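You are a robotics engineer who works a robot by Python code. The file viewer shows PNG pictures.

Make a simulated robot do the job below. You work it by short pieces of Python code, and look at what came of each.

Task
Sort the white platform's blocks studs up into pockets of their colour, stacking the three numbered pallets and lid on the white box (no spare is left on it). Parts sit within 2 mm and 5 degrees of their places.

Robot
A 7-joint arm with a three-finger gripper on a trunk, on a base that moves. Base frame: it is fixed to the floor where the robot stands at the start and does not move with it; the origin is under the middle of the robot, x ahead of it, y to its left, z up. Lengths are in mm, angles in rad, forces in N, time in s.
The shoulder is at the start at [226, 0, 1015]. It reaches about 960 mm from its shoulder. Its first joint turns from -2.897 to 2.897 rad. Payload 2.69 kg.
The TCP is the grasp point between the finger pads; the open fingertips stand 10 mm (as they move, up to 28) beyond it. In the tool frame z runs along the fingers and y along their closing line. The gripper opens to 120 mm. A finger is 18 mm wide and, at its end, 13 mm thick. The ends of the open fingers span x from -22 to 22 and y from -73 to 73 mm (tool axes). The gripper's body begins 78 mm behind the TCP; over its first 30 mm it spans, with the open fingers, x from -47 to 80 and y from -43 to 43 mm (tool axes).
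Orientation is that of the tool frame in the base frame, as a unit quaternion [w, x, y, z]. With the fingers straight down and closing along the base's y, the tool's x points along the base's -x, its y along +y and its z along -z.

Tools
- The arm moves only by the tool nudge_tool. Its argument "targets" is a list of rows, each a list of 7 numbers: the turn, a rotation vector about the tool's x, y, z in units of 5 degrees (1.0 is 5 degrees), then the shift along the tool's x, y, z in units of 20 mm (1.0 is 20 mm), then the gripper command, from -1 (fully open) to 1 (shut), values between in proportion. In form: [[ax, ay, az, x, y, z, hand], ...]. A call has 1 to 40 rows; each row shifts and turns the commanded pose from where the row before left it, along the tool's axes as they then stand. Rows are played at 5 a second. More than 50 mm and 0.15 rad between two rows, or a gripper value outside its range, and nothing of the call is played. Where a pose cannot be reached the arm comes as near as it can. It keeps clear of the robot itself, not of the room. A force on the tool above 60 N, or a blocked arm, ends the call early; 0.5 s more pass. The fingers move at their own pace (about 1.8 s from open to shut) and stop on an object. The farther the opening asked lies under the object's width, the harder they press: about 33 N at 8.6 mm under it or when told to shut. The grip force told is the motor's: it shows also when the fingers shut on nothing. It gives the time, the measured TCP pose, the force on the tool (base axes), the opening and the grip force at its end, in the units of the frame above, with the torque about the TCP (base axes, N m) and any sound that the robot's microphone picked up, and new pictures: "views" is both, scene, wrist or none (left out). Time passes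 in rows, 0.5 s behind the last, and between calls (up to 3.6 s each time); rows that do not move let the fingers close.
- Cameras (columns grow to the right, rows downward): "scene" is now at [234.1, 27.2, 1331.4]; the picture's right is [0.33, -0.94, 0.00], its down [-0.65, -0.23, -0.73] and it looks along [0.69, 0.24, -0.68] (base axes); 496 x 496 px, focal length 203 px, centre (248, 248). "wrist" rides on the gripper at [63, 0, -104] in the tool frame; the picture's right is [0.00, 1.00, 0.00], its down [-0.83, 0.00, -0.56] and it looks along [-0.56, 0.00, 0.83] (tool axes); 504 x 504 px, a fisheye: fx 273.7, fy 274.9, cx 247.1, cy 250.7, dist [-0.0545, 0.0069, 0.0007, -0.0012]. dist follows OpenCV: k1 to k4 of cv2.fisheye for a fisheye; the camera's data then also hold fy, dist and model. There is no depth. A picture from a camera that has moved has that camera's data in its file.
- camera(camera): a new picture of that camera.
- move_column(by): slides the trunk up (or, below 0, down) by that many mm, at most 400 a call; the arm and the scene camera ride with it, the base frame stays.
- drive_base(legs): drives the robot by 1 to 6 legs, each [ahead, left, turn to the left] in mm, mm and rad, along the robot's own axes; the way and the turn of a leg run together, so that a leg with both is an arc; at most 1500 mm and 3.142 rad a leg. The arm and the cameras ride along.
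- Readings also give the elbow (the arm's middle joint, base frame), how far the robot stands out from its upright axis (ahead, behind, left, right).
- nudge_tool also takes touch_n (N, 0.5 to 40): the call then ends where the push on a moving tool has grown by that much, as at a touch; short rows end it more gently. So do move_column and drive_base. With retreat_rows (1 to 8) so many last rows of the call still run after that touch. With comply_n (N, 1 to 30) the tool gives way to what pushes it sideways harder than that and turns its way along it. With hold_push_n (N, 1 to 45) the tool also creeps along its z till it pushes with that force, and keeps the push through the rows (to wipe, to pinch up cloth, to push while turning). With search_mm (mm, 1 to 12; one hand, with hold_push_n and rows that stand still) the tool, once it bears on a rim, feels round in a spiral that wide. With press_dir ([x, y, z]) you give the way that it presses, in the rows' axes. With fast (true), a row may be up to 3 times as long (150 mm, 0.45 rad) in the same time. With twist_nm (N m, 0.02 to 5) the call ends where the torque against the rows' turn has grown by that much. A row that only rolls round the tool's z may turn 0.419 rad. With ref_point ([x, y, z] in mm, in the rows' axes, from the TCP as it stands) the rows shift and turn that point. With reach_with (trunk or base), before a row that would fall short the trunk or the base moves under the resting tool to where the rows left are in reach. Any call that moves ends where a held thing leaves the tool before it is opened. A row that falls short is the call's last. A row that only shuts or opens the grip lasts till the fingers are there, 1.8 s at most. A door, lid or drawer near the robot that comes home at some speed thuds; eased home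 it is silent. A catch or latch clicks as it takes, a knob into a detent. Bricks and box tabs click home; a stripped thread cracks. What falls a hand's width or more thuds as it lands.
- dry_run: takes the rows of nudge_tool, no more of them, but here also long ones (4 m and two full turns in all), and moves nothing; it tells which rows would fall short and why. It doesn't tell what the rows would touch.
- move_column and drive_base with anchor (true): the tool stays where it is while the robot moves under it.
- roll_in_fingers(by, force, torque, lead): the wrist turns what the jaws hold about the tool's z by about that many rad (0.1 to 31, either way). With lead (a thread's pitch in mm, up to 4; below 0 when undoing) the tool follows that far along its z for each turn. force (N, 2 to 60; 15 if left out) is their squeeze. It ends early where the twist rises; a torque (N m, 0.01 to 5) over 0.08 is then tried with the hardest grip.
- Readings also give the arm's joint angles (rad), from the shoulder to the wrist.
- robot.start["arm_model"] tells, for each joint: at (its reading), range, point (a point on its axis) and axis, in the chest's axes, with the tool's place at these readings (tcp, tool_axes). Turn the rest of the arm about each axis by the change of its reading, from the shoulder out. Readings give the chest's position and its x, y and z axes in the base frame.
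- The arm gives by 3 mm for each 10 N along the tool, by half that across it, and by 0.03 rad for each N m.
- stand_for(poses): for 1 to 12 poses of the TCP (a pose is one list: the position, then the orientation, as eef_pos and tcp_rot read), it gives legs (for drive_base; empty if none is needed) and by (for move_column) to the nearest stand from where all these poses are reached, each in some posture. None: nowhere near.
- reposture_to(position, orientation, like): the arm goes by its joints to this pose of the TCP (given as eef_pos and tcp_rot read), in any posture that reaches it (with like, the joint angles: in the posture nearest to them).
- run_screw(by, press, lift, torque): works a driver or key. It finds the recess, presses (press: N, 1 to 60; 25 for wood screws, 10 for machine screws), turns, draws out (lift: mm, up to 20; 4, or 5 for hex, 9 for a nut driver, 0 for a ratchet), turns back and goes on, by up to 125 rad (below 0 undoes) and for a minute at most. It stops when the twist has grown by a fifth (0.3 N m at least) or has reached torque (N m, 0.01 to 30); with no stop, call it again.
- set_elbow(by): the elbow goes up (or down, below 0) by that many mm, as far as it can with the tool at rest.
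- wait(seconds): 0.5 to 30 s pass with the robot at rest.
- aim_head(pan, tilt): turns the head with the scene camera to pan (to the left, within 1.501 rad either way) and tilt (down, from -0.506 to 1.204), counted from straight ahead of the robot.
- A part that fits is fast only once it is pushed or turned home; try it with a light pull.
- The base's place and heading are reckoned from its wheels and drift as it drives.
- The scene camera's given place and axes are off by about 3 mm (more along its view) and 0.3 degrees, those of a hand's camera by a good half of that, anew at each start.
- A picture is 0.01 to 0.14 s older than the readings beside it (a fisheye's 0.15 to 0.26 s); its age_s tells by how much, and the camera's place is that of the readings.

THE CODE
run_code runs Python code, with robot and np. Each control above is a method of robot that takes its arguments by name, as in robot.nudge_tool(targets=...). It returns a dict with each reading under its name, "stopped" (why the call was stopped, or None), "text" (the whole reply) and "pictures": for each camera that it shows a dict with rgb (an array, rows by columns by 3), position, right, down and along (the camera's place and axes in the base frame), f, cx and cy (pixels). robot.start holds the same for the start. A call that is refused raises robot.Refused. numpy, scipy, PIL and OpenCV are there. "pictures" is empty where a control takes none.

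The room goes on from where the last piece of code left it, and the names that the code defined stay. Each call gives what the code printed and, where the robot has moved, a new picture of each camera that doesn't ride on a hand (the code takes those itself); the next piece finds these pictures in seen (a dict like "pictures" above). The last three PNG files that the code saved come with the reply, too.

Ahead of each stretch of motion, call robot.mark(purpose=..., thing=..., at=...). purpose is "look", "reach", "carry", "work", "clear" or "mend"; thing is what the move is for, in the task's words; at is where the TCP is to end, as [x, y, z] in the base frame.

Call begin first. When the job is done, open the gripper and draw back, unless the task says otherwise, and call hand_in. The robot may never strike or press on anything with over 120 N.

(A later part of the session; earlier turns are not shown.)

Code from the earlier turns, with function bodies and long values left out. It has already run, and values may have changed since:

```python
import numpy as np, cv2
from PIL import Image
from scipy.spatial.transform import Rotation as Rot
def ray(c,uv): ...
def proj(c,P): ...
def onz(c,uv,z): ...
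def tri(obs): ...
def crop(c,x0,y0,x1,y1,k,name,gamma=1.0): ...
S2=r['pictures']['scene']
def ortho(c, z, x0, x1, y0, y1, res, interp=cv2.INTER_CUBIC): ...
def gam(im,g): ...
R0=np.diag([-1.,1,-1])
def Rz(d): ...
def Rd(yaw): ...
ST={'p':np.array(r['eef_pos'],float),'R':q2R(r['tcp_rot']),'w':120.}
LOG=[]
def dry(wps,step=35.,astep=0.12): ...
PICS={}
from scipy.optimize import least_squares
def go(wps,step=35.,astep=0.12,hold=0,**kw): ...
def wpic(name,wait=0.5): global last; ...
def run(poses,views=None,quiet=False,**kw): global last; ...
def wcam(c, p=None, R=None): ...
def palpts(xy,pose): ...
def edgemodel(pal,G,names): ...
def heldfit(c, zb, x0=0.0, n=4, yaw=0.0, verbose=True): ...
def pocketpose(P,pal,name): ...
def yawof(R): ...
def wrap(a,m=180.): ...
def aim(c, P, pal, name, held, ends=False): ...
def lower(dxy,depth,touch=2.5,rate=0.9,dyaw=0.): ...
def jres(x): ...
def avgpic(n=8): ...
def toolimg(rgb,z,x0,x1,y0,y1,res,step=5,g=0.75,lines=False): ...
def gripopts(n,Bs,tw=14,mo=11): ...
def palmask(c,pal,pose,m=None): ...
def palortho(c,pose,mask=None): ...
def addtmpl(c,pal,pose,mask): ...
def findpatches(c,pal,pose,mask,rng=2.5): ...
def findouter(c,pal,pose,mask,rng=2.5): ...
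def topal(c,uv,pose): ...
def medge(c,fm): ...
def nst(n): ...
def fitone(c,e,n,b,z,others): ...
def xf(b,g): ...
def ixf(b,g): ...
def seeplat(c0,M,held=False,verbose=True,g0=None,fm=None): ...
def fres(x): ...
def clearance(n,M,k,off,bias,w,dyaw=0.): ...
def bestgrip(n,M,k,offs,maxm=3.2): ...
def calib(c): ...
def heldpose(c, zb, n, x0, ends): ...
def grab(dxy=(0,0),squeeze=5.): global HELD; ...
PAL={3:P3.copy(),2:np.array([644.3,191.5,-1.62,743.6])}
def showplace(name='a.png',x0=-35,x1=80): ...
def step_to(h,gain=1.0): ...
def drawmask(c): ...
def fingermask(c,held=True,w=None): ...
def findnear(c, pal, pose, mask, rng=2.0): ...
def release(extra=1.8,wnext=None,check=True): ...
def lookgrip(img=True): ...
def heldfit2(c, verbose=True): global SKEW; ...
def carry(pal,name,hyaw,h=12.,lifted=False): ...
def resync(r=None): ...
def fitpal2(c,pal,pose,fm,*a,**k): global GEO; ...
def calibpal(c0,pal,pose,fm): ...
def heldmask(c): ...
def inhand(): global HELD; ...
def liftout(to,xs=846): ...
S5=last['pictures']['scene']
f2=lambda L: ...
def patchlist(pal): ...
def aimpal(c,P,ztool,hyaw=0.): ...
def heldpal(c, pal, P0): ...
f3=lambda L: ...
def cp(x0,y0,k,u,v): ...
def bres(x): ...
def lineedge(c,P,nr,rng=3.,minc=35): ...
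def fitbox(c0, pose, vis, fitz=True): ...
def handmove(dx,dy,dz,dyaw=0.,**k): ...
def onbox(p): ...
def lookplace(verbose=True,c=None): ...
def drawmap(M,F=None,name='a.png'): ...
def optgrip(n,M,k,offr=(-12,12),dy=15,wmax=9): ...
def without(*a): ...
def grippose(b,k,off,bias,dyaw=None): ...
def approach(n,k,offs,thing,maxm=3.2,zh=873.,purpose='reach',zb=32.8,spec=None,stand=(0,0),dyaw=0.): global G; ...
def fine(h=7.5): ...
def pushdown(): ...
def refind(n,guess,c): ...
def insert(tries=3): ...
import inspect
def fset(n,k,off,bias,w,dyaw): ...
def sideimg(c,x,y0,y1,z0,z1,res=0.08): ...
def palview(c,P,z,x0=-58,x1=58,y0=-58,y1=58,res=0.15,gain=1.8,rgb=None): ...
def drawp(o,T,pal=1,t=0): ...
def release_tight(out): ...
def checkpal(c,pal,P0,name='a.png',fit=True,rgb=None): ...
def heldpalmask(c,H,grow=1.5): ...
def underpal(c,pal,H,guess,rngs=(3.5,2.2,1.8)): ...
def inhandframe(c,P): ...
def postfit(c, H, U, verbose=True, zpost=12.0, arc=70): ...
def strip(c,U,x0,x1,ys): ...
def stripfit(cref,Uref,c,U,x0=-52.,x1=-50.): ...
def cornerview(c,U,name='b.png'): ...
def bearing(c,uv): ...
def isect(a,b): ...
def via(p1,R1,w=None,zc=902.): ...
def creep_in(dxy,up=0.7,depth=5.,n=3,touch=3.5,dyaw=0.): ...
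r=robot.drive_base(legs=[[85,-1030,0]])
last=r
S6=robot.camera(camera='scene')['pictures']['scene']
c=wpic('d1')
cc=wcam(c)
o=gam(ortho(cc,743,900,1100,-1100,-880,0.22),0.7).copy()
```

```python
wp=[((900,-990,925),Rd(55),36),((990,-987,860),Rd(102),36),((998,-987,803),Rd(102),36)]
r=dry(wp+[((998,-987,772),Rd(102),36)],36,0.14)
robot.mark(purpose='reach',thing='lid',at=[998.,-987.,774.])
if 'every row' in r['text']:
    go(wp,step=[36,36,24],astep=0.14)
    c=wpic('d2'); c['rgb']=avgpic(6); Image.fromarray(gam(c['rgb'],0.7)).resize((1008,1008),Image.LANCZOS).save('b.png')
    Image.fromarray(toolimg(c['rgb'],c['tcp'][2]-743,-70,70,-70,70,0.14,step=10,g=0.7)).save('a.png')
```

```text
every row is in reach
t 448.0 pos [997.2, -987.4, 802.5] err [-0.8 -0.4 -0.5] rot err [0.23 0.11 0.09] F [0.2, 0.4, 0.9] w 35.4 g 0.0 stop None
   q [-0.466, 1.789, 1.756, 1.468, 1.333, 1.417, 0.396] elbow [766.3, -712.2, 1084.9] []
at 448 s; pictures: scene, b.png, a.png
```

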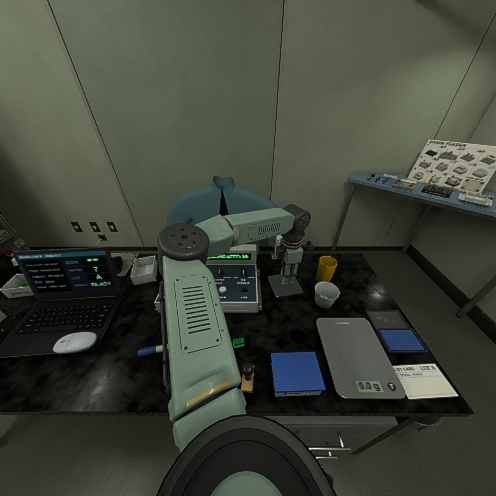

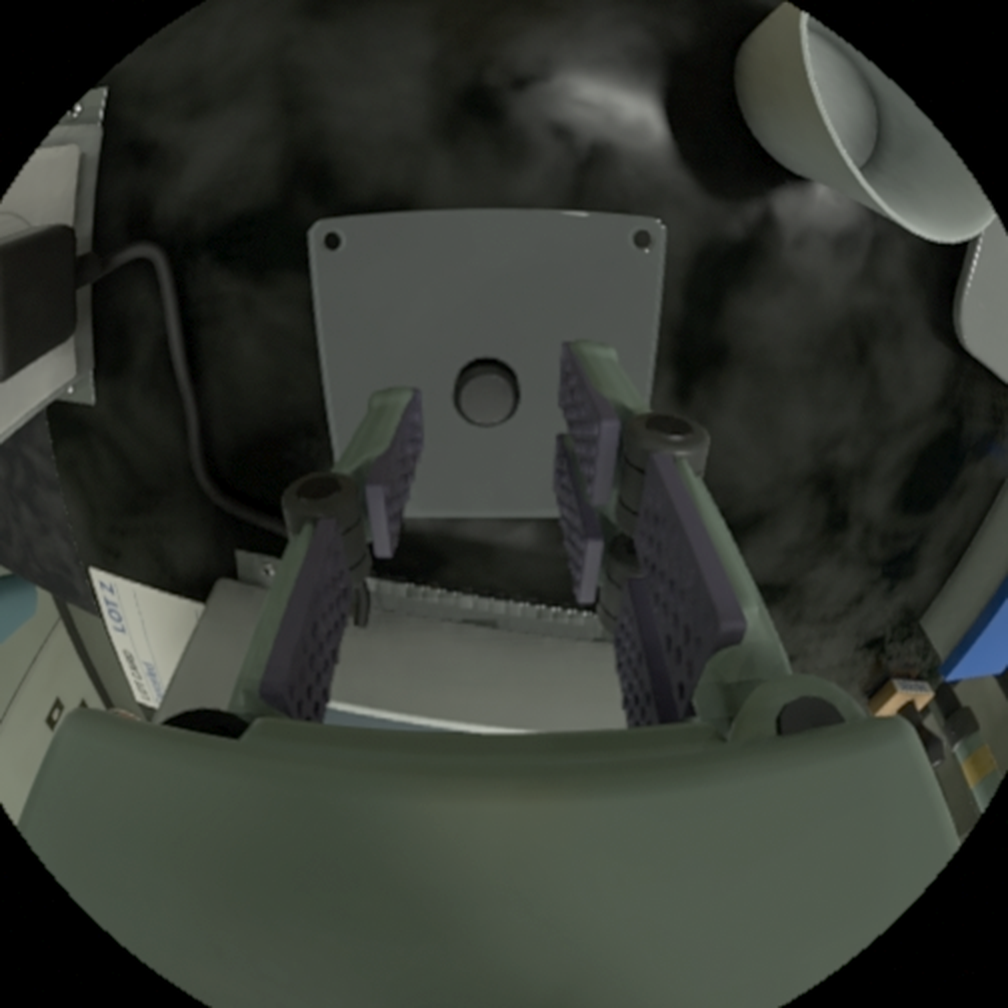

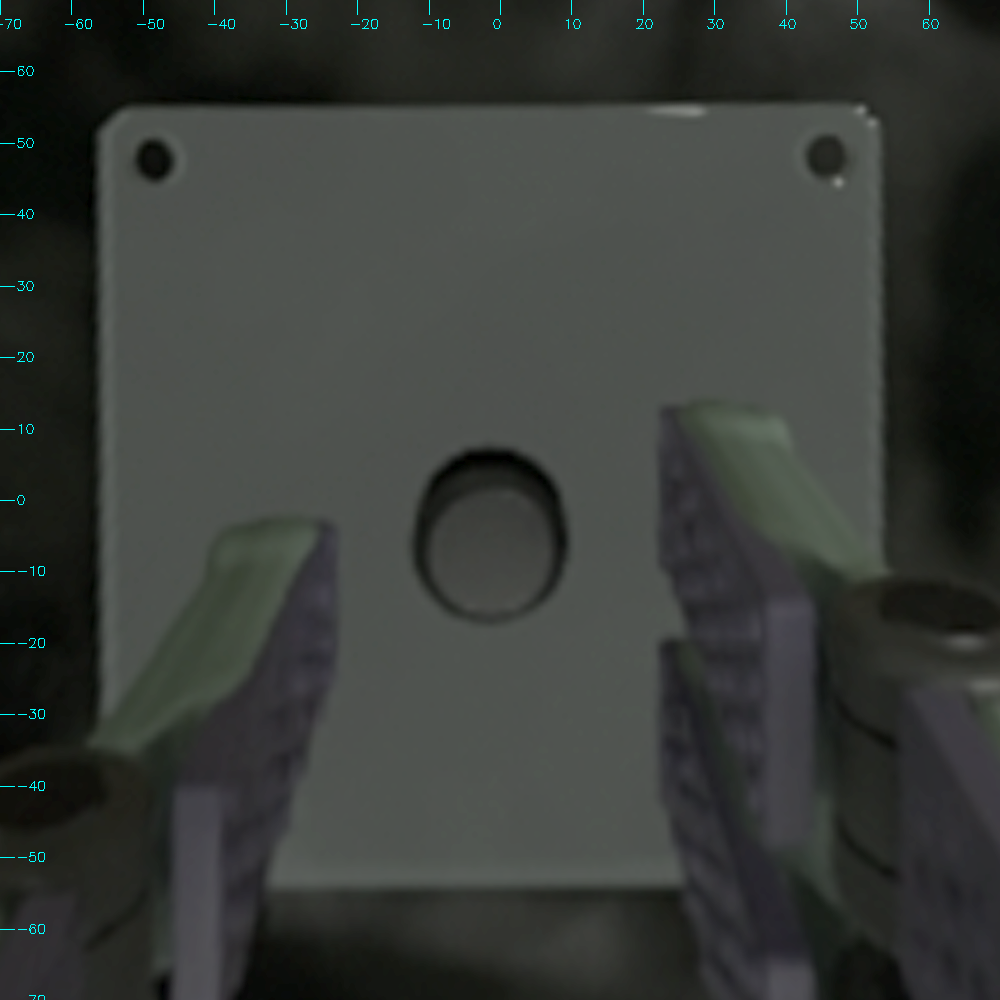

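```python
def fitlid(c,pose,verbose=True):
    cc=wcam(c,np.zeros(3),R0); pose=np.array(pose,float); fm=cv2.dilate(fingermask(c),np.ones((5,5),np.uint8))
    for rng in(3.5,2.,1.6):
        UV=[];NR=[]
        for nr in((-1,0),(1,0),(0,1),(0,-1)):
            for t in np.linspace(-45,45,19):
                xy=np.array(nr)*54.7+np.array([nr[1],nr[0]])*t; q=palpts(xy[None],pose)[0]; uv=proj(cc,q)
                if fm[int(round(uv[1])),int(round(uv[0]))] or uv[1]>355: continue
                u=lineedge(cc,q,Rz(pose[2])@[nr[0],nr[1],0],rng,18)
                if u is not None: UV.append(u);NR.append(nr)
        UV=np.array(UV);NR=np.array(NR)
        so=least_squares(lambda x:(topal(cc,UV,x)*NR).sum(1)-54.7,pose,loss='soft_l1',f_scale=0.2); pose=so.x
    if verbose: print('lid',pose,[int((NR==n).all(1).sum()) for n in((-1,0),(1,0),(0,1),(0,-1))],'rms',np.sqrt(np.mean(so.fun**2)).round(2))
    return pose
Lp=fitlid(c,[-0.5,-1.2,0,-59.5])
y=yawof(ST['R']); p=ST['p'].copy(); R=Rz(Lp[2])@ST['R']; dd=Rz(y)@[Lp[0],Lp[1]+0.25,0]; dz=Lp[3]+32.
poses=[(p+dd*min(1,2*u)+[0,0,dz*u],R,ST['w']) for u in np.linspace(0.125,1,8)]
r=run(poses,touch_n=4.)
if not r['stopped']:
    r=run([(ST['p'].copy(),ST['R'],13.)])
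    c=wpic('d3'); La=fitlid(c,[0,-0.25,0,-32.]); print(last.get('mean force'))
    robot.mark(purpose='carry',thing='lid',at=[800.,39.,923.])
    go([(ST['p']+[0,0,25],None,None)],step=9,quiet=True)
    c=wpic('d4'); c['rgb']=avgpic(6); Lh=fitlid(c,La); print(last.get('mean force'),c['w'])
    Image.fromarray(toolimg(c['rgb'],-Lh[3],-70,70,-70,70,0.14,step=10,g=0.7)).save('a.png')
```

```text
lid [ -0.57  -1.24   0.3  -59.5 ] [19, 10, 11, 15] rms 0.07
t 450.4 pos [999.1, -987.9, 773.9] err [ 0.01 -0.55 -1.6 ] rot err [ 0.23  0.11 -0.21] F [0.1, 0.3, 0.4] w 35.4 g 0.0 stop None
   q [-0.459, 1.752, 1.785, 1.464, 1.365, 1.382, 0.394] elbow [769.3, -714.4, 1073.5] []
t 451.4 pos [998.6, -988.0, 774.1] err [-0.49 -0.65 -1.4 ] rot err [ 0.25 -0.05  0.2 ] F [-0.3, -0.5, -0.3] w 19.4 g 17.4 stop None
   q [-0.459, 1.752, 1.787, 1.468, 1.367, 1.382, 0.384] elbow [766.7, -718.5, 1069.8] []
lid [ -0.13   0.29  -0.47 -32.12] [19, 2, 13, 17] rms 0.1
[-0.02, 0.38, -0.32]
lid [ -0.16   0.35  -0.48 -32.11] [19, 7, 13, 17] rms 0.11
[-0.3, 0.26, -0.28] 19.4
at 454 s; pictures: scene, a.png
```

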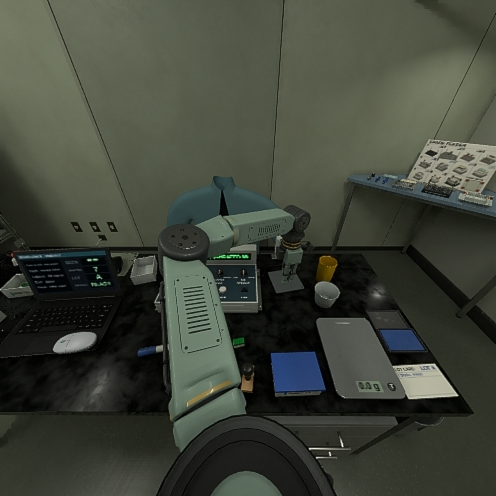

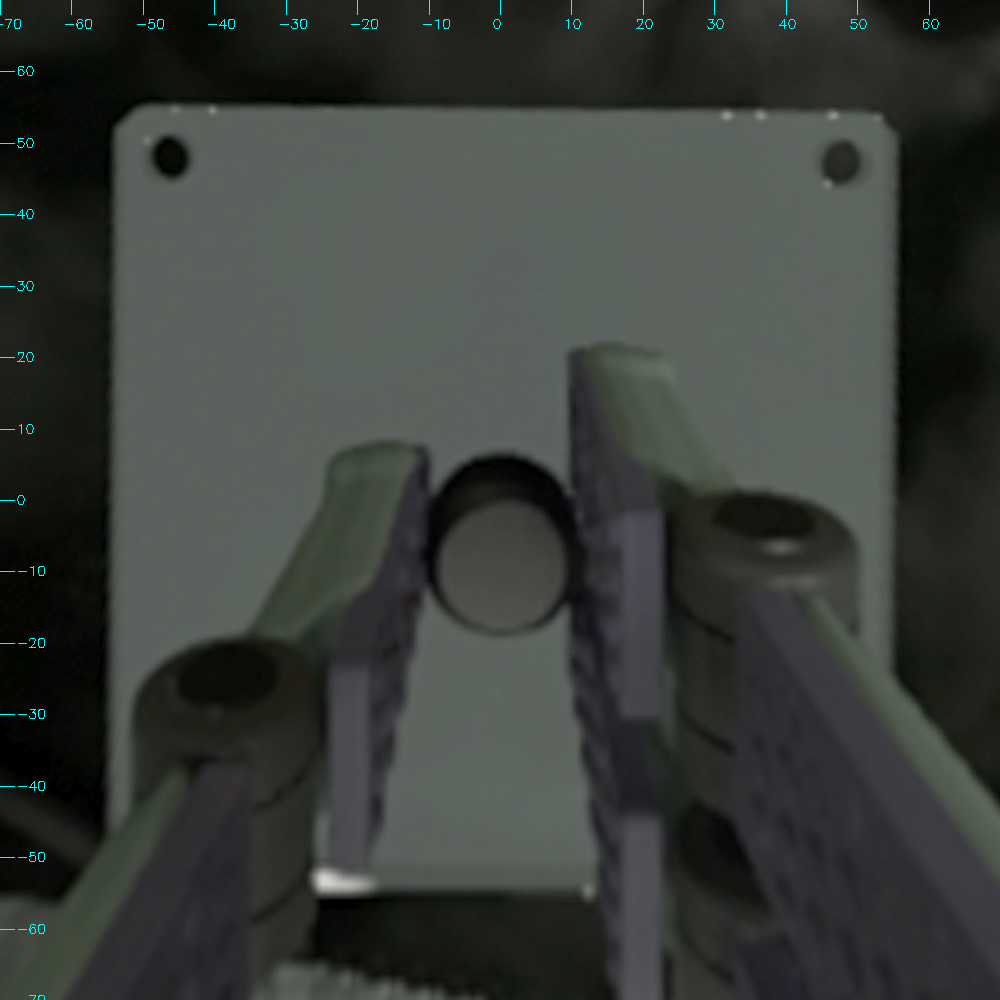

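```python
p0=ST['p'].copy()
go([(p0+[-4,0,70],None,None),((905,-975,945),Rd(135),None),((780,-945,968),Rd(181),None)],step=[25,32,32],astep=0.12,quiet=True)
r=robot.drive_base(legs=[[-76,984,0]]); last=r; resync(); print(r['text'])
S7=robot.camera(camera='scene')['pictures']['scene']
c=wpic('d5'); c['rgb']=avgpic(5); Lh2=fitlid(c,Lh); Image.fromarray(gam(c['rgb'],0.7)).resize((1008,1008),Image.LANCZOS).save('b.png')
```

```text
time: 465.4
eef_pos: [707.1, 44.0, 967.5]
tcp_rot: [0.002, 1.0, 0.002, 0.001]
contact_force: [-0.2, 0.1, -0.7]
torque: [-0.02, -0.03, -0.02]
width: 19.4
gripper_force: 17.7
joint angles: [-0.902, 1.951, 1.206, 2.143, 1.056, 1.646, -1.346]
elbow: [595.1, 389.1, 1155.4]
trunk travel left (down, up): [-590.0, 23.0]
robot x, y, heading: [138.0, 153.5, -0.01]
stands out: [658.0, 306.0, 306.0, 306.0]
chest position: [263.6, 152.7, 1012.5]
chest axes: [[1.0, -0.0096, 0.0002], [0.0096, 1.0, -0.0002], [-0.0002, 0.0002, 1.0]]
head pan, tilt: [0.002, 0.649]
lid [ -0.02   0.43  -0.48 -32.2 ] [3, 2, 13, 11] rms 0.13
at 466 s; pictures: scene, b.png
```

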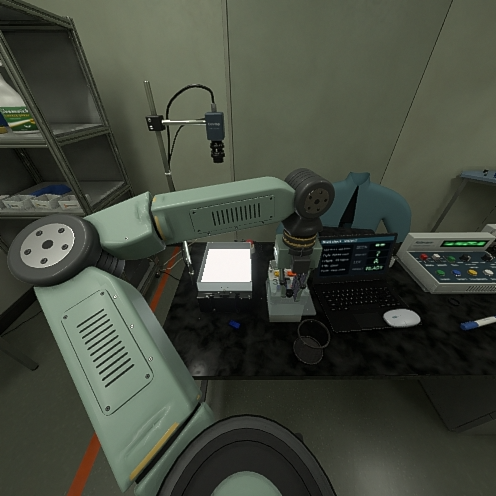

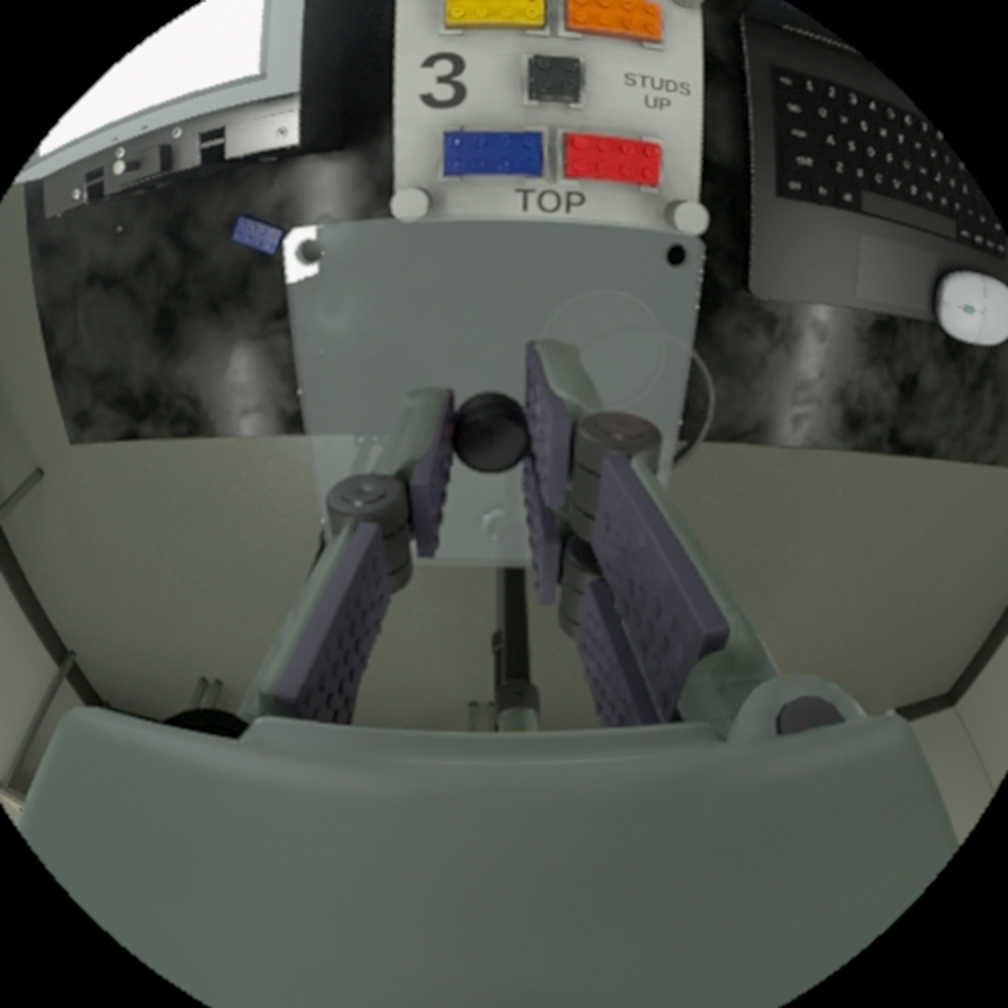

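```python
cc=wcam(c); k=onz(cc,np.array([[555/2,78/2],[410/2,203/2],[688/2,216/2]]),875.5+10); print(k)
yaw3=np.degrees(np.arctan2(*(k[1]-k[2])[[1,0]]))-90; print(yaw3)
Pn=fitpal2(cc,3,np.array([k[0,0],k[0,1],yaw3,875.5]),heldpalmask(c,Lh)); Pn=fitpal2(cc,3,Pn,heldpalmask(c,Lh))
R=Rd(Pn[2]+180-Lh[2]); seat=np.r_[Pn[:2]-Rz(Pn[2]+180)[:2,:2]@Lh[:2],Pn[3]+16-Lh[3]]; print(seat)
dry([(seat+[-20,0,14],R,None),(seat,R,None)])
```

```text
[[810.69  23.07 885.5 ]
 [764.19  70.57 885.5 ]
 [764.39 -24.85 885.5 ]]
0.12057416204503113
pal 3 [811.66  22.87  -0.05 876.08] sd [0.05 0.04 0.05 0.14] lab (0, 0) txt (12, 0.09) out (27, 0.09) near 0 0
pal 3 [811.66  22.87  -0.05 876.08] sd [0.05 0.04 0.05 0.14] lab (0, 0) txt (12, 0.09) out (27, 0.09) near 0 0
[811.5   23.22 924.19]
every row is in reach
at 466 s; pictures: scene
```

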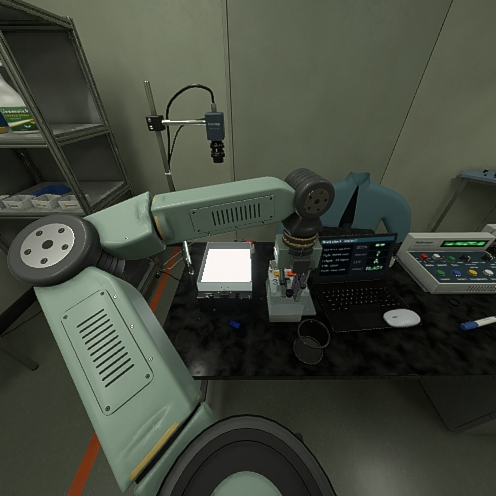

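```python
PAL[3]=Pn.copy(); robot.mark(purpose='carry',thing='lid',at=[float(v) for v in seat])
go([(seat+[-22,4,24],R,None),(seat+[0,0,12.5],R,None)],step=[28,10])
c=wpic('d6'); c['rgb']=avgpic(8); g=inhandframe(c,Pn); print(g)
Image.fromarray(gam(c['rgb'],0.8)).resize((1008,1008),Image.LANCZOS).save('b.png')
o=np.hstack([toolimg(c['rgb'],-g[3]-12,35,62,-62,-35,0.05,step=5,g=0.9),toolimg(c['rgb'],-g[3]-12,35,62,35,62,0.05,step=5,g=0.9)]); Image.fromarray(o).save('a.png')
```

```text
t 467.7 pos [811.8, 24.3, 937.3] err [0.3  1.08 0.61] rot err [-0.23 -0.12 -0.2 ] F [-0.6, 0.3, -0.5] w 19.4 g 18.1 stop None
   q [-0.716, 1.911, 1.408, 1.841, 1.197, 1.627, -1.18] elbow [641.3, 344.9, 1137.2] []
[  0.27   1.18 179.72 -61.23]
at 468 s; pictures: scene, b.png, a.png
```

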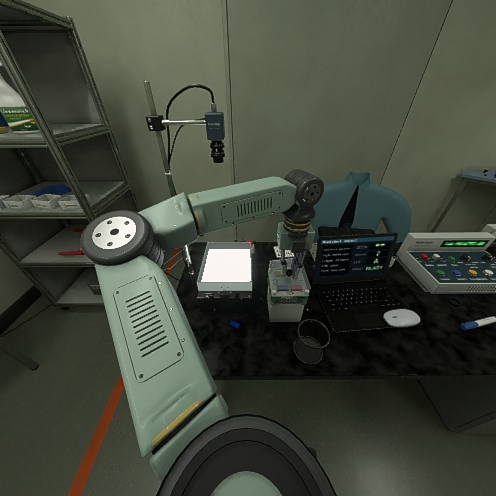

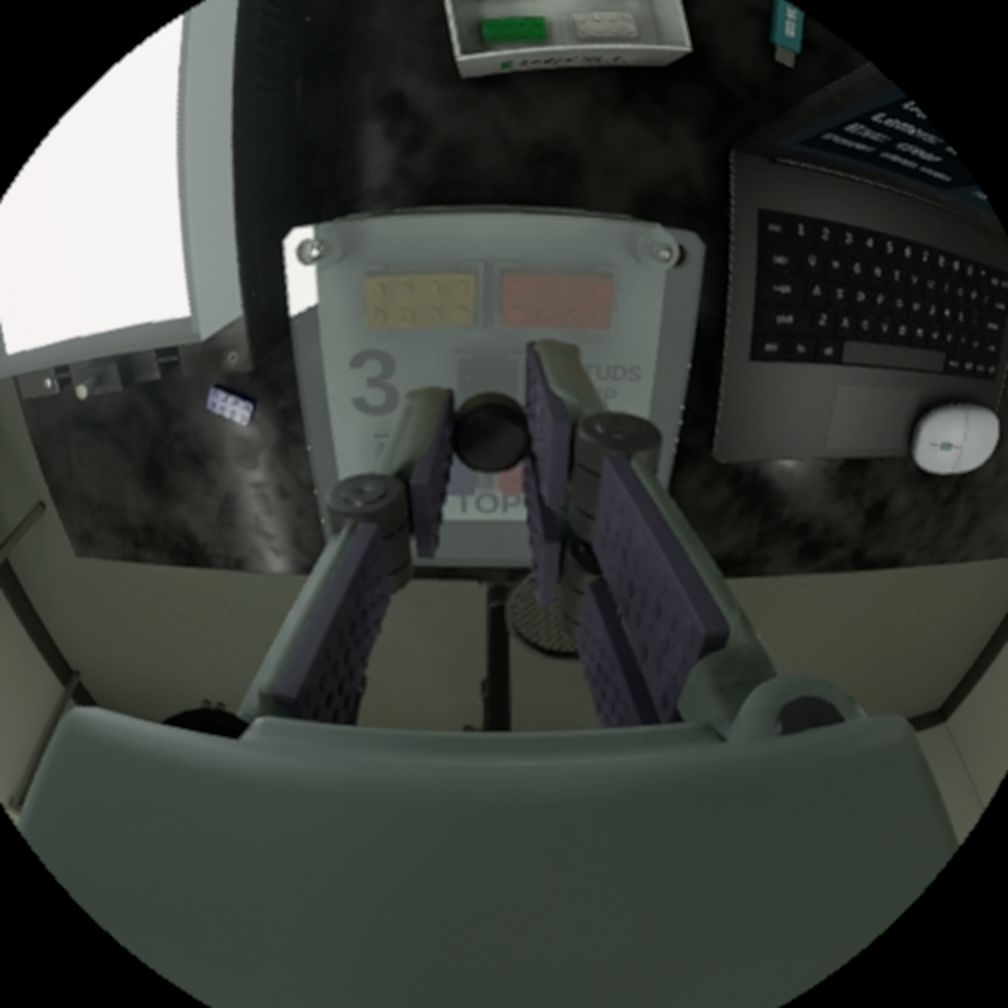

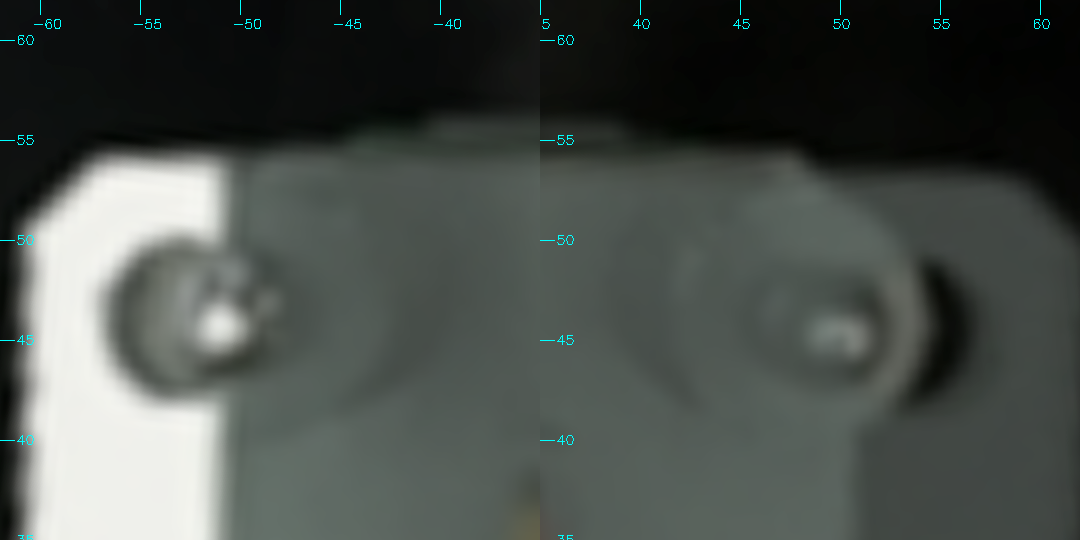

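```python
def through(c,g):
    c2=dict(c); c2['rgb']=np.clip((c['rgb'].astype(float)-45)*2.6,0,255).astype(np.uint8)
    fm=cv2.dilate(fingermask(c),np.ones((3,3),np.uint8)); cv2.circle(fm,(245,216),23,1,-1)
    cc=wcam(c2,np.zeros(3),R0); U=fitpal2(cc,3,np.array(g,float),fm,rngs=(2.5,1.8,1.5),zprior=0.0)
    X,Y=np.meshgrid(np.arange(60,-60,-0.125),np.arange(60,-60,-0.125),indexing='ij')
    uv=proj(cc,palpts(np.c_[X.ravel(),Y.ravel()],U)).reshape(*X.shape,2).astype(np.float32); o=cv2.remap(c2['rgb'],uv[...,0],uv[...,1],cv2.INTER_CUBIC)
    a=int(5.3/0.125); cv2.rectangle(o,(a,a),(960-a,960-a),(0,255,0),1); Image.fromarray(o).save('a.png'); return U
U=through(c,g); print('rest',U-Lh-[0,0,180,0])
```

```text
pal 3 [  1.12  -0.63 179.77 -60.22] sd [0.07 0.04 0.07 0.13] lab (0, 0) txt (4, 0.06) out (24, 0.16) near 0 0
rest [  1.28  -0.98   0.25 -28.11]
at 468 s; pictures: a.png
```

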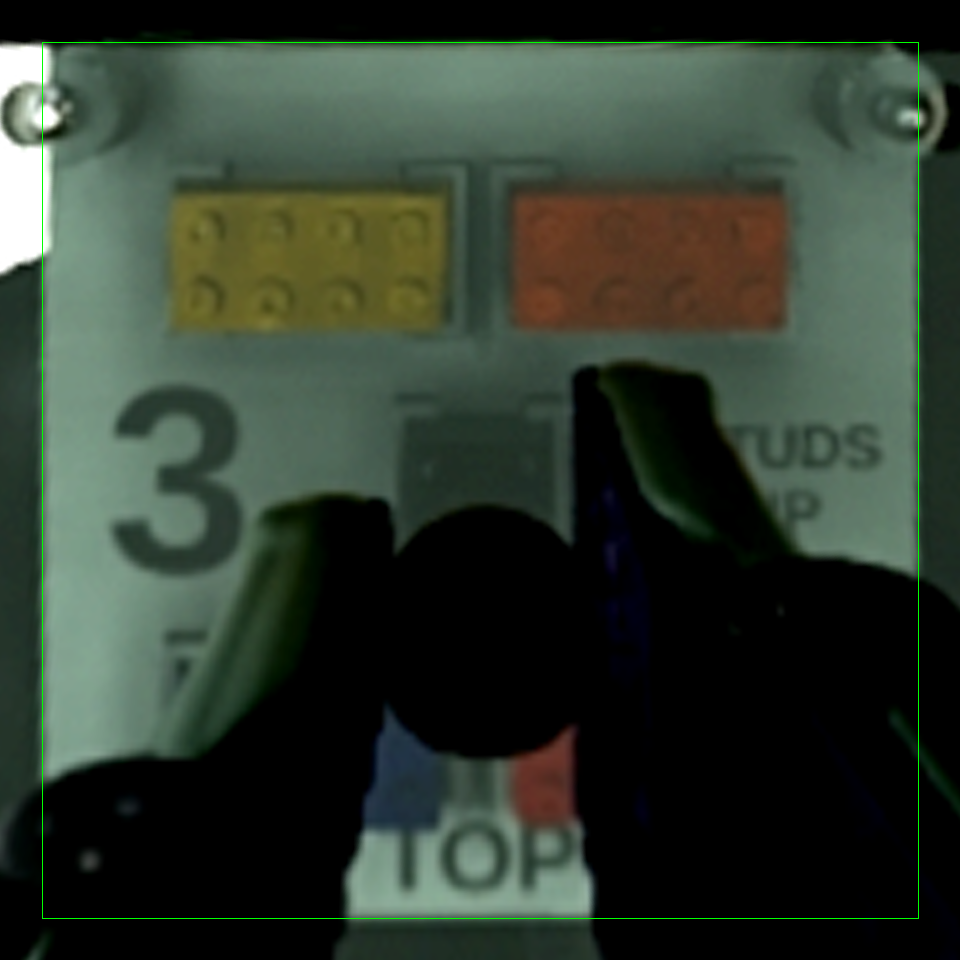

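```python
p=ST['p'].copy(); dd=Rz(yawof(ST['R']))@[1.05,-0.7,-3.0]; R=Rz(0.2)@ST['R']
run([(p+dd*u,R,ST['w']) for u in(0.4,0.75,1.0)],quiet=True)
c=wpic('d7'); c['rgb']=avgpic(8); U=through(c,[Lh[0],Lh[1],180+Lh[2],U[3]+3]); rest=U-Lh-[0,0,180,0]; print('rest',rest)
if np.abs(rest[:2]).max()<0.8:
    z0=ST['p'][2]; dxy=(Rz(yawof(ST['R']))@[rest[0]*0.6,rest[1]*0.5,0])[:2]
    r=lower(dxy,-rest[3]-16+3.,touch=3.0,rate=1.0); print('went',z0-ST['p'][2])
    c=wpic('d8'); c['rgb']=avgpic(8); U=through(c,[Lh[0],Lh[1],180+Lh[2],Lh[3]-16]); print('rest',U-Lh-[0,0,180,0],last.get('mean force'))
    Image.fromarray(gam(c['rgb'],0.8)).resize((1008,1008),Image.LANCZOS).save('b.png')
```

```text
pal 3 [  0.19   0.51 179.22 -57.62] sd [0.07 0.04 0.07 0.13] lab (0, 0) txt (4, 0.07) out (24, 0.09) near 0 0
rest [  0.34   0.17  -0.3  -25.51]
STOPPED stopped in row 12: the force on the tool changed by as much as was asked; the commanded pose now lies on the row's line, as far along as the tool got
t 472.6 pos [809.7, 23.7, 926.7] err [-0.54 -0.12  0.  ] rot err [-0.11 -0.12  0.18] F [0.2, 0.2, -0.8] w 19.4 g 17.8 stop stopped in row 12: the force on the tool changed by as much as was asked; the commanded pose now lies on the row's line, as far along as the tool got
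   q [-0.719, 1.901, 1.424, 1.859, 1.213, 1.609, -1.194] elbow [647.7, 345.1, 1133.4] []
went 6.987611954237423
pal 3 [  0.44  -0.04 179.48 -49.51] sd [0.07 0.04 0.07 0.13] lab (0, 0) txt (4, 0.05) out (21, 0.07) near 0 0
rest [  0.6   -0.38  -0.05 -17.4 ] [-0.1, -0.15, 0.31]
at 473 s; pictures: scene, a.png, b.png
```

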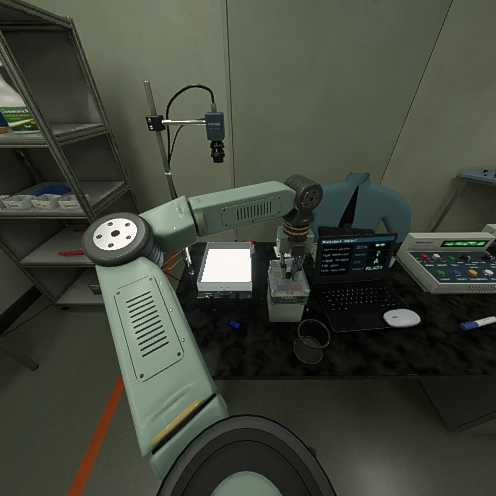

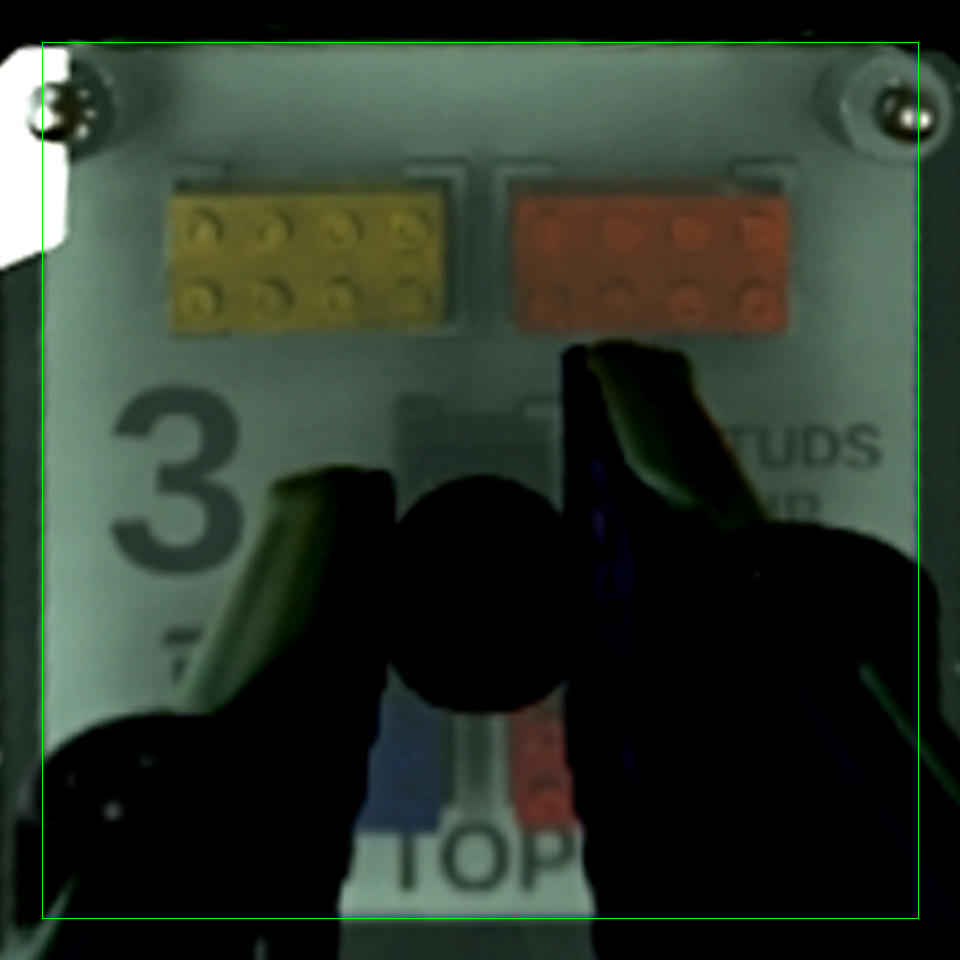

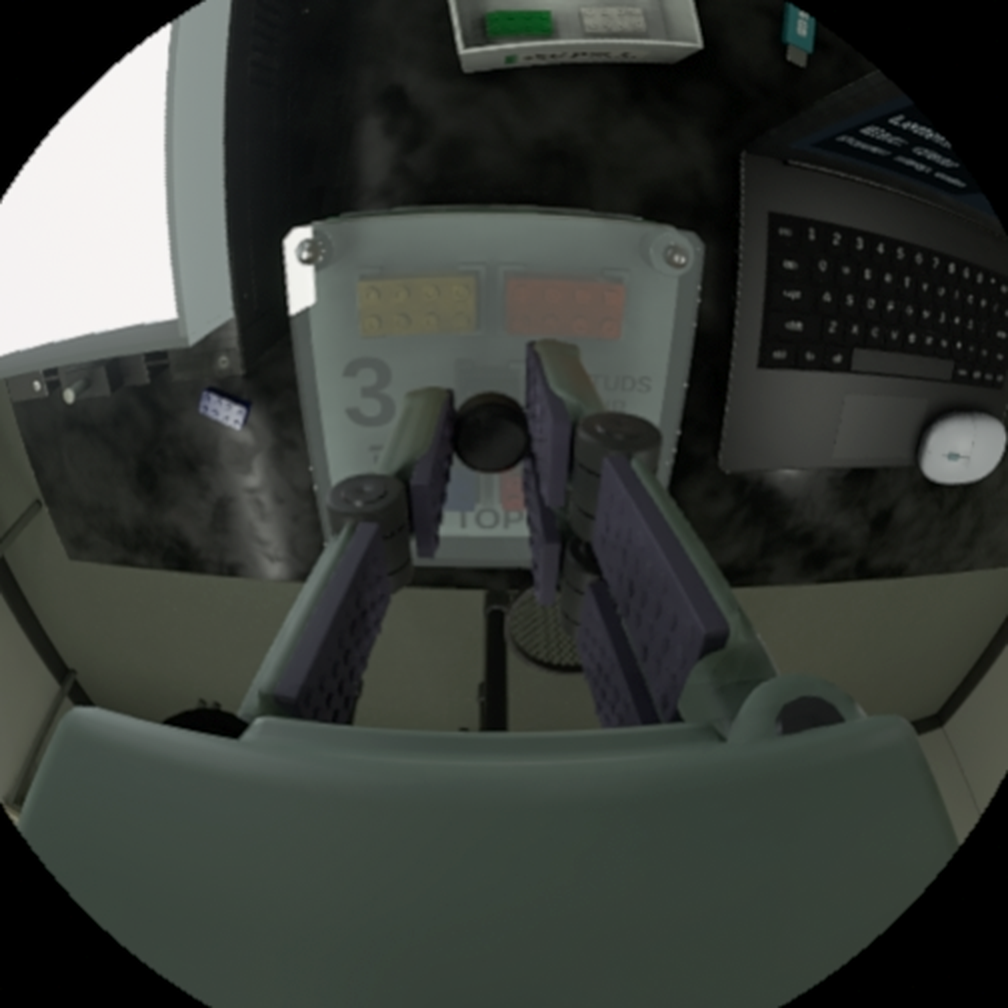

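```python
p=ST['p'].copy(); robot.mark(purpose='clear',thing='lid',at=[float(v) for v in p+[0,0,35]])
r=run([(p,ST['R'],36.)],quiet=True); print(r['width'],r['contact_force'])
go([(p+[0,0,14],None,None),(p+[0,0,35],None,100.)],step=[9,14],hold=3,quiet=True)
c=wpic('d9'); c['rgb']=avgpic(8); print(c['w'])
Lf=fitlid(c,[Lh[0],Lh[1],Lh[2],Lh[3]-35.5])
c2=dict(c); c2['rgb']=np.clip((c['rgb'].astype(float)-45)*2.6,0,255).astype(np.uint8)
U=through(c,[U[0],U[1],U[2],U[3]-35]); print('lid to pallet 3',U-Lf-[0,0,180,0])
Image.fromarray(gam(c['rgb'],0.8)).resize((1008,1008),Image.LANCZOS).save('b.png')
```

```text
36.1 [0.1, -0.6, 0.2]
99.3
lid [ -0.83  -0.21  -0.61 -67.38] [19, 19, 19, 19] rms 0.18
pal 3 [  0.    -0.06 179.43 -85.08] sd [0.05 0.03 0.05 0.11] lab (0, 0) txt (12, 0.06) out (40, 0.15) near 0 0
lid to pallet 3 [  0.84   0.14   0.04 -17.69]
at 476 s; pictures: scene, a.png, b.png
```

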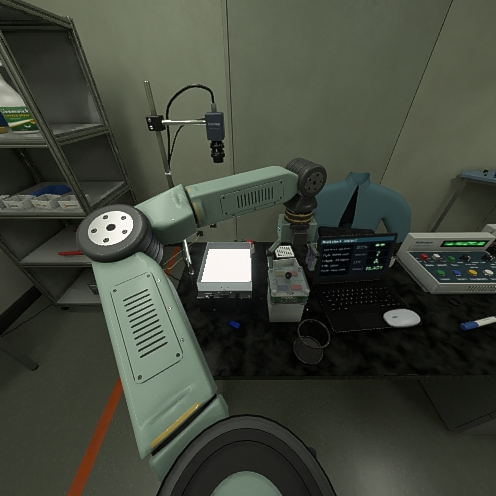

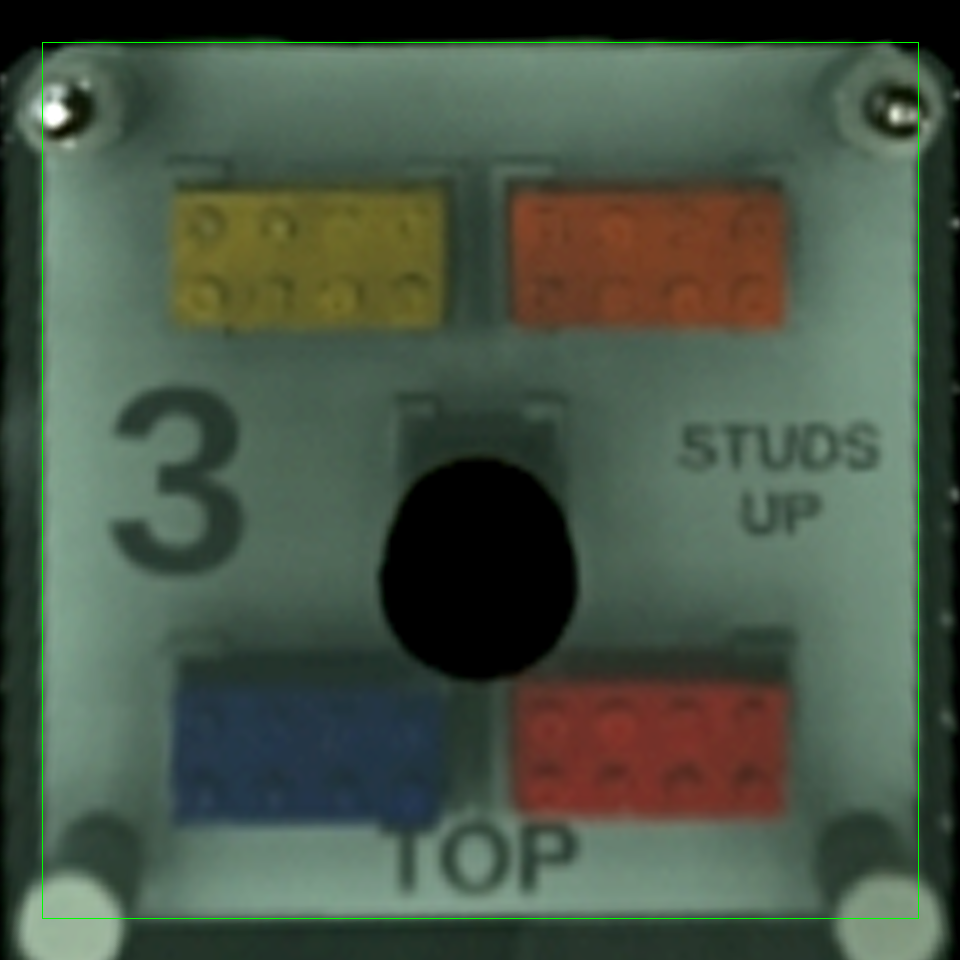

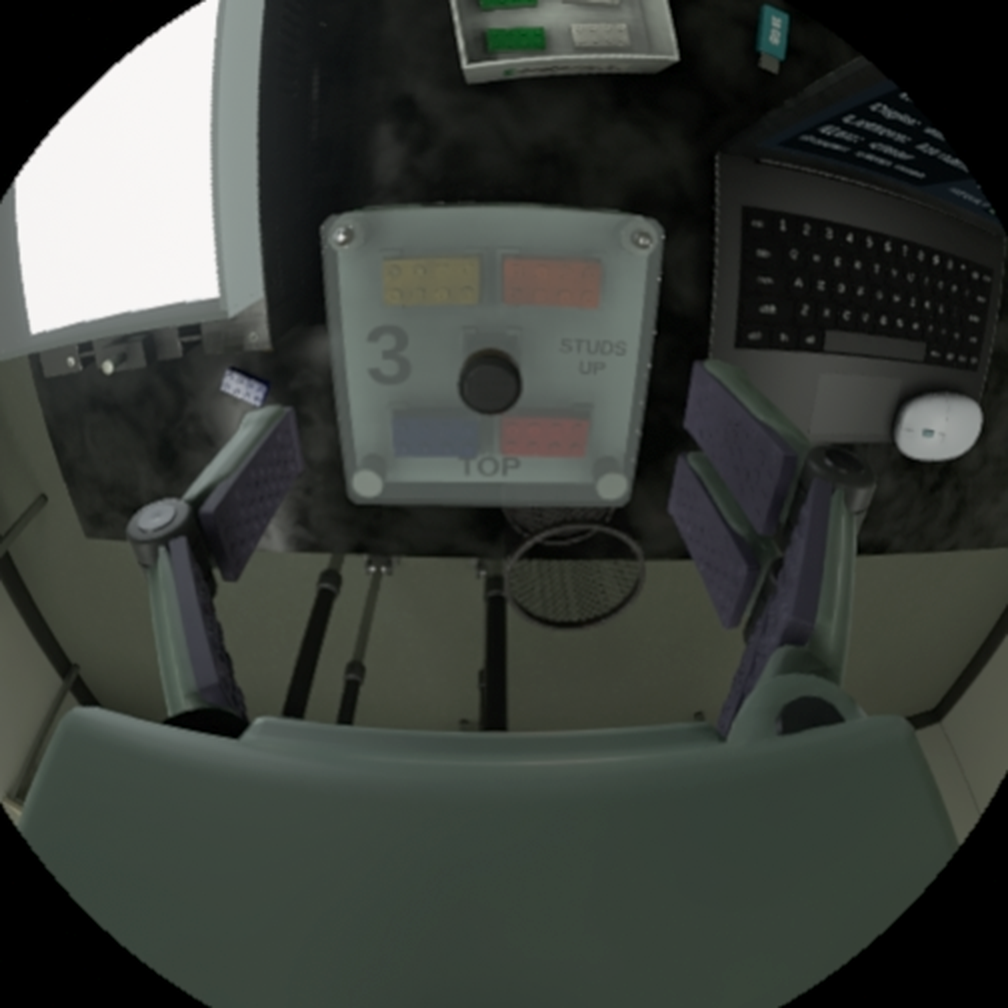

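```python
c['rgb']=avgpic(16); cc=wcam(c,np.zeros(3),R0)
def lidpts(c,pose,rng=1.6,half=54.7):
    cc=wcam(c,np.zeros(3),R0); fm=cv2.dilate(fingermask(c),np.ones((5,5),np.uint8)); UV=[];NR=[]
    for nr in((-1,0),(1,0),(0,1),(0,-1)):
        for t in np.linspace(-47,47,48):
            xy=np.array(nr)*half+np.array([nr[1],nr[0]])*t; q=palpts(xy[None],pose)[0]; uv=proj(cc,q)
            if fm[int(round(uv[1])),int(round(uv[0]))]: continue
            u=lineedge(cc,q,Rz(pose[2])@[nr[0],nr[1],0],rng,18)
            if u is not None: UV.append(u);NR.append(nr)
    return cc,np.array(UV),np.array(NR)
def lidtilt(c,pose):
    cc,UV,NR=lidpts(c,pose); D=ray(cc,UV); o=cc['position']
    def res(x):
        Rm=Rz(x[2])@Rot.from_rotvec(np.radians([x[4],x[5],0])).as_matrix(); ce=np.array([x[0],x[1],x[3]])
        oo=Rm.T@(o-ce); dd=D@Rm; q=oo+dd*(-oo[2]/dd[:,2])[:,None]; return (q[:,:2]*NR).sum(1)-54.7
    so=least_squares(res,np.r_[pose,0,0],loss='soft_l1',f_scale=0.15); print('lid x,y,yaw,z,tilts',so.x.round(2),len(UV),np.sqrt(np.mean(so.fun**2)).round(2))
lidtilt(c,Lf); lidtilt(PICS['d2'],Lp)
Image.fromarray(toolimg(np.clip(c['rgb']*1.7,0,255).astype(np.uint8),-Lf[3],-65,65,-65,65,0.125,step=10,g=1.0)).save('a.png')
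```

```text
lid x,y,yaw,z,tilts [ -0.89  -0.23  -0.56 -67.6    0.08  -0.5 ] 192 0.15
lid x,y,yaw,z,tilts [ -0.56  -1.24   0.3  -59.45  -0.02   0.15] 137 0.06
at 476 s; pictures: a.png
```

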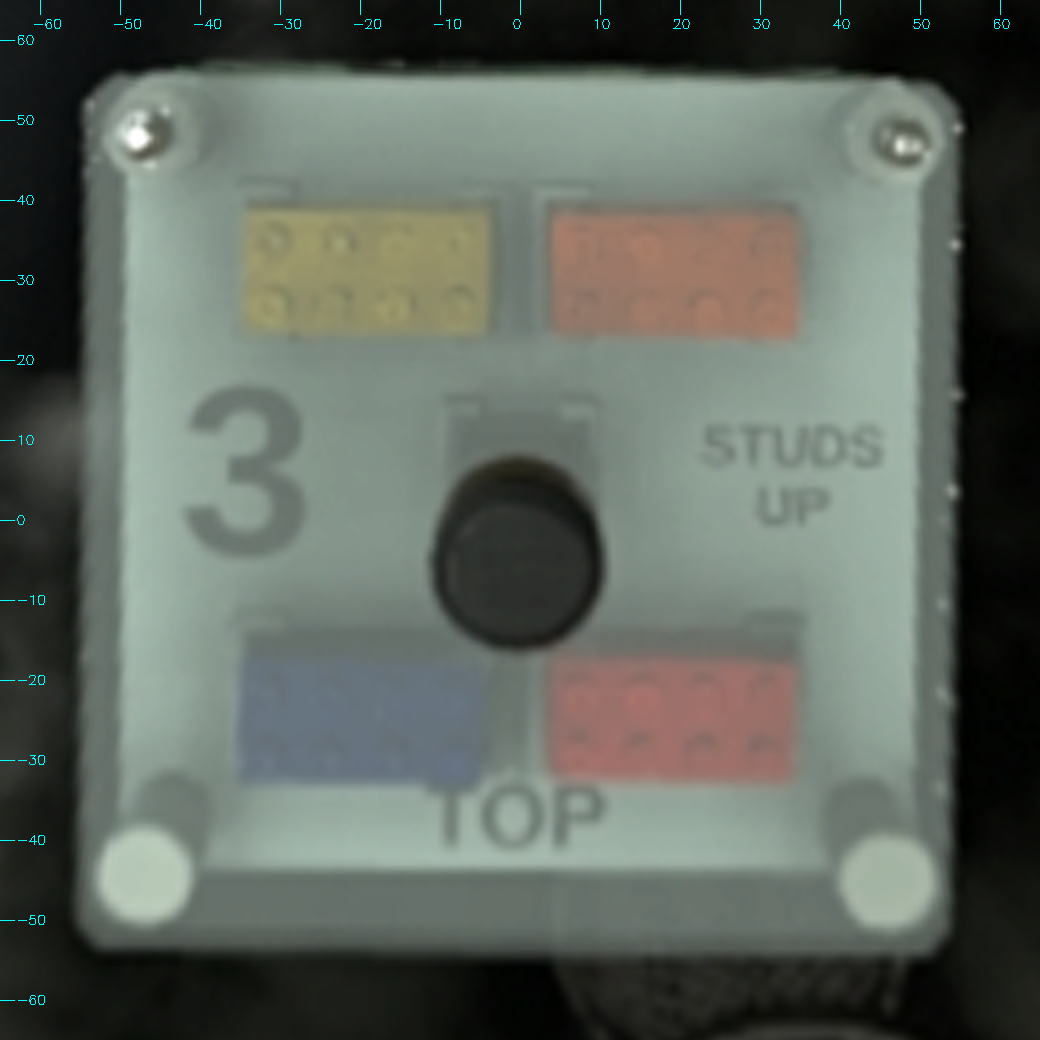

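```python
tgt=np.array([745.,-62.,985.]); wp=[(ST['p']+[-12,-14,18],Rd(168),120.),(tgt,Rd(85),120.)]
r=dry(wp,30,0.14)
robot.mark(purpose='clear',thing='lid',at=[float(v) for v in tgt])
if 'every row' in r['text']:
    go(wp,step=30,astep=0.14)
    c=wpic('e1'); c['rgb']=avgpic(12); Image.fromarray(gam(c['rgb'],0.75)).resize((1008,1008),Image.LANCZOS).save('b.png')
    S8=robot.camera(camera='scene')['pictures']['scene']; crop(S8,190,225,340,345,7,'a.png',0.8)
```

```text
every row is in reach
t 479.2 pos [745.0, -60.8, 983.9] err [ 0.   1.2 -1.1] rot err [0.25 0.23 0.06] F [-0.2, -0.3, 0.2] w 119.6 g 0.1 stop None
   q [-0.497, 1.862, 1.229, 1.868, 1.18, 1.799, 0.182] elbow [681.5, 280.4, 1126.3] []
at 480 s; pictures: scene, b.png, a.png
```

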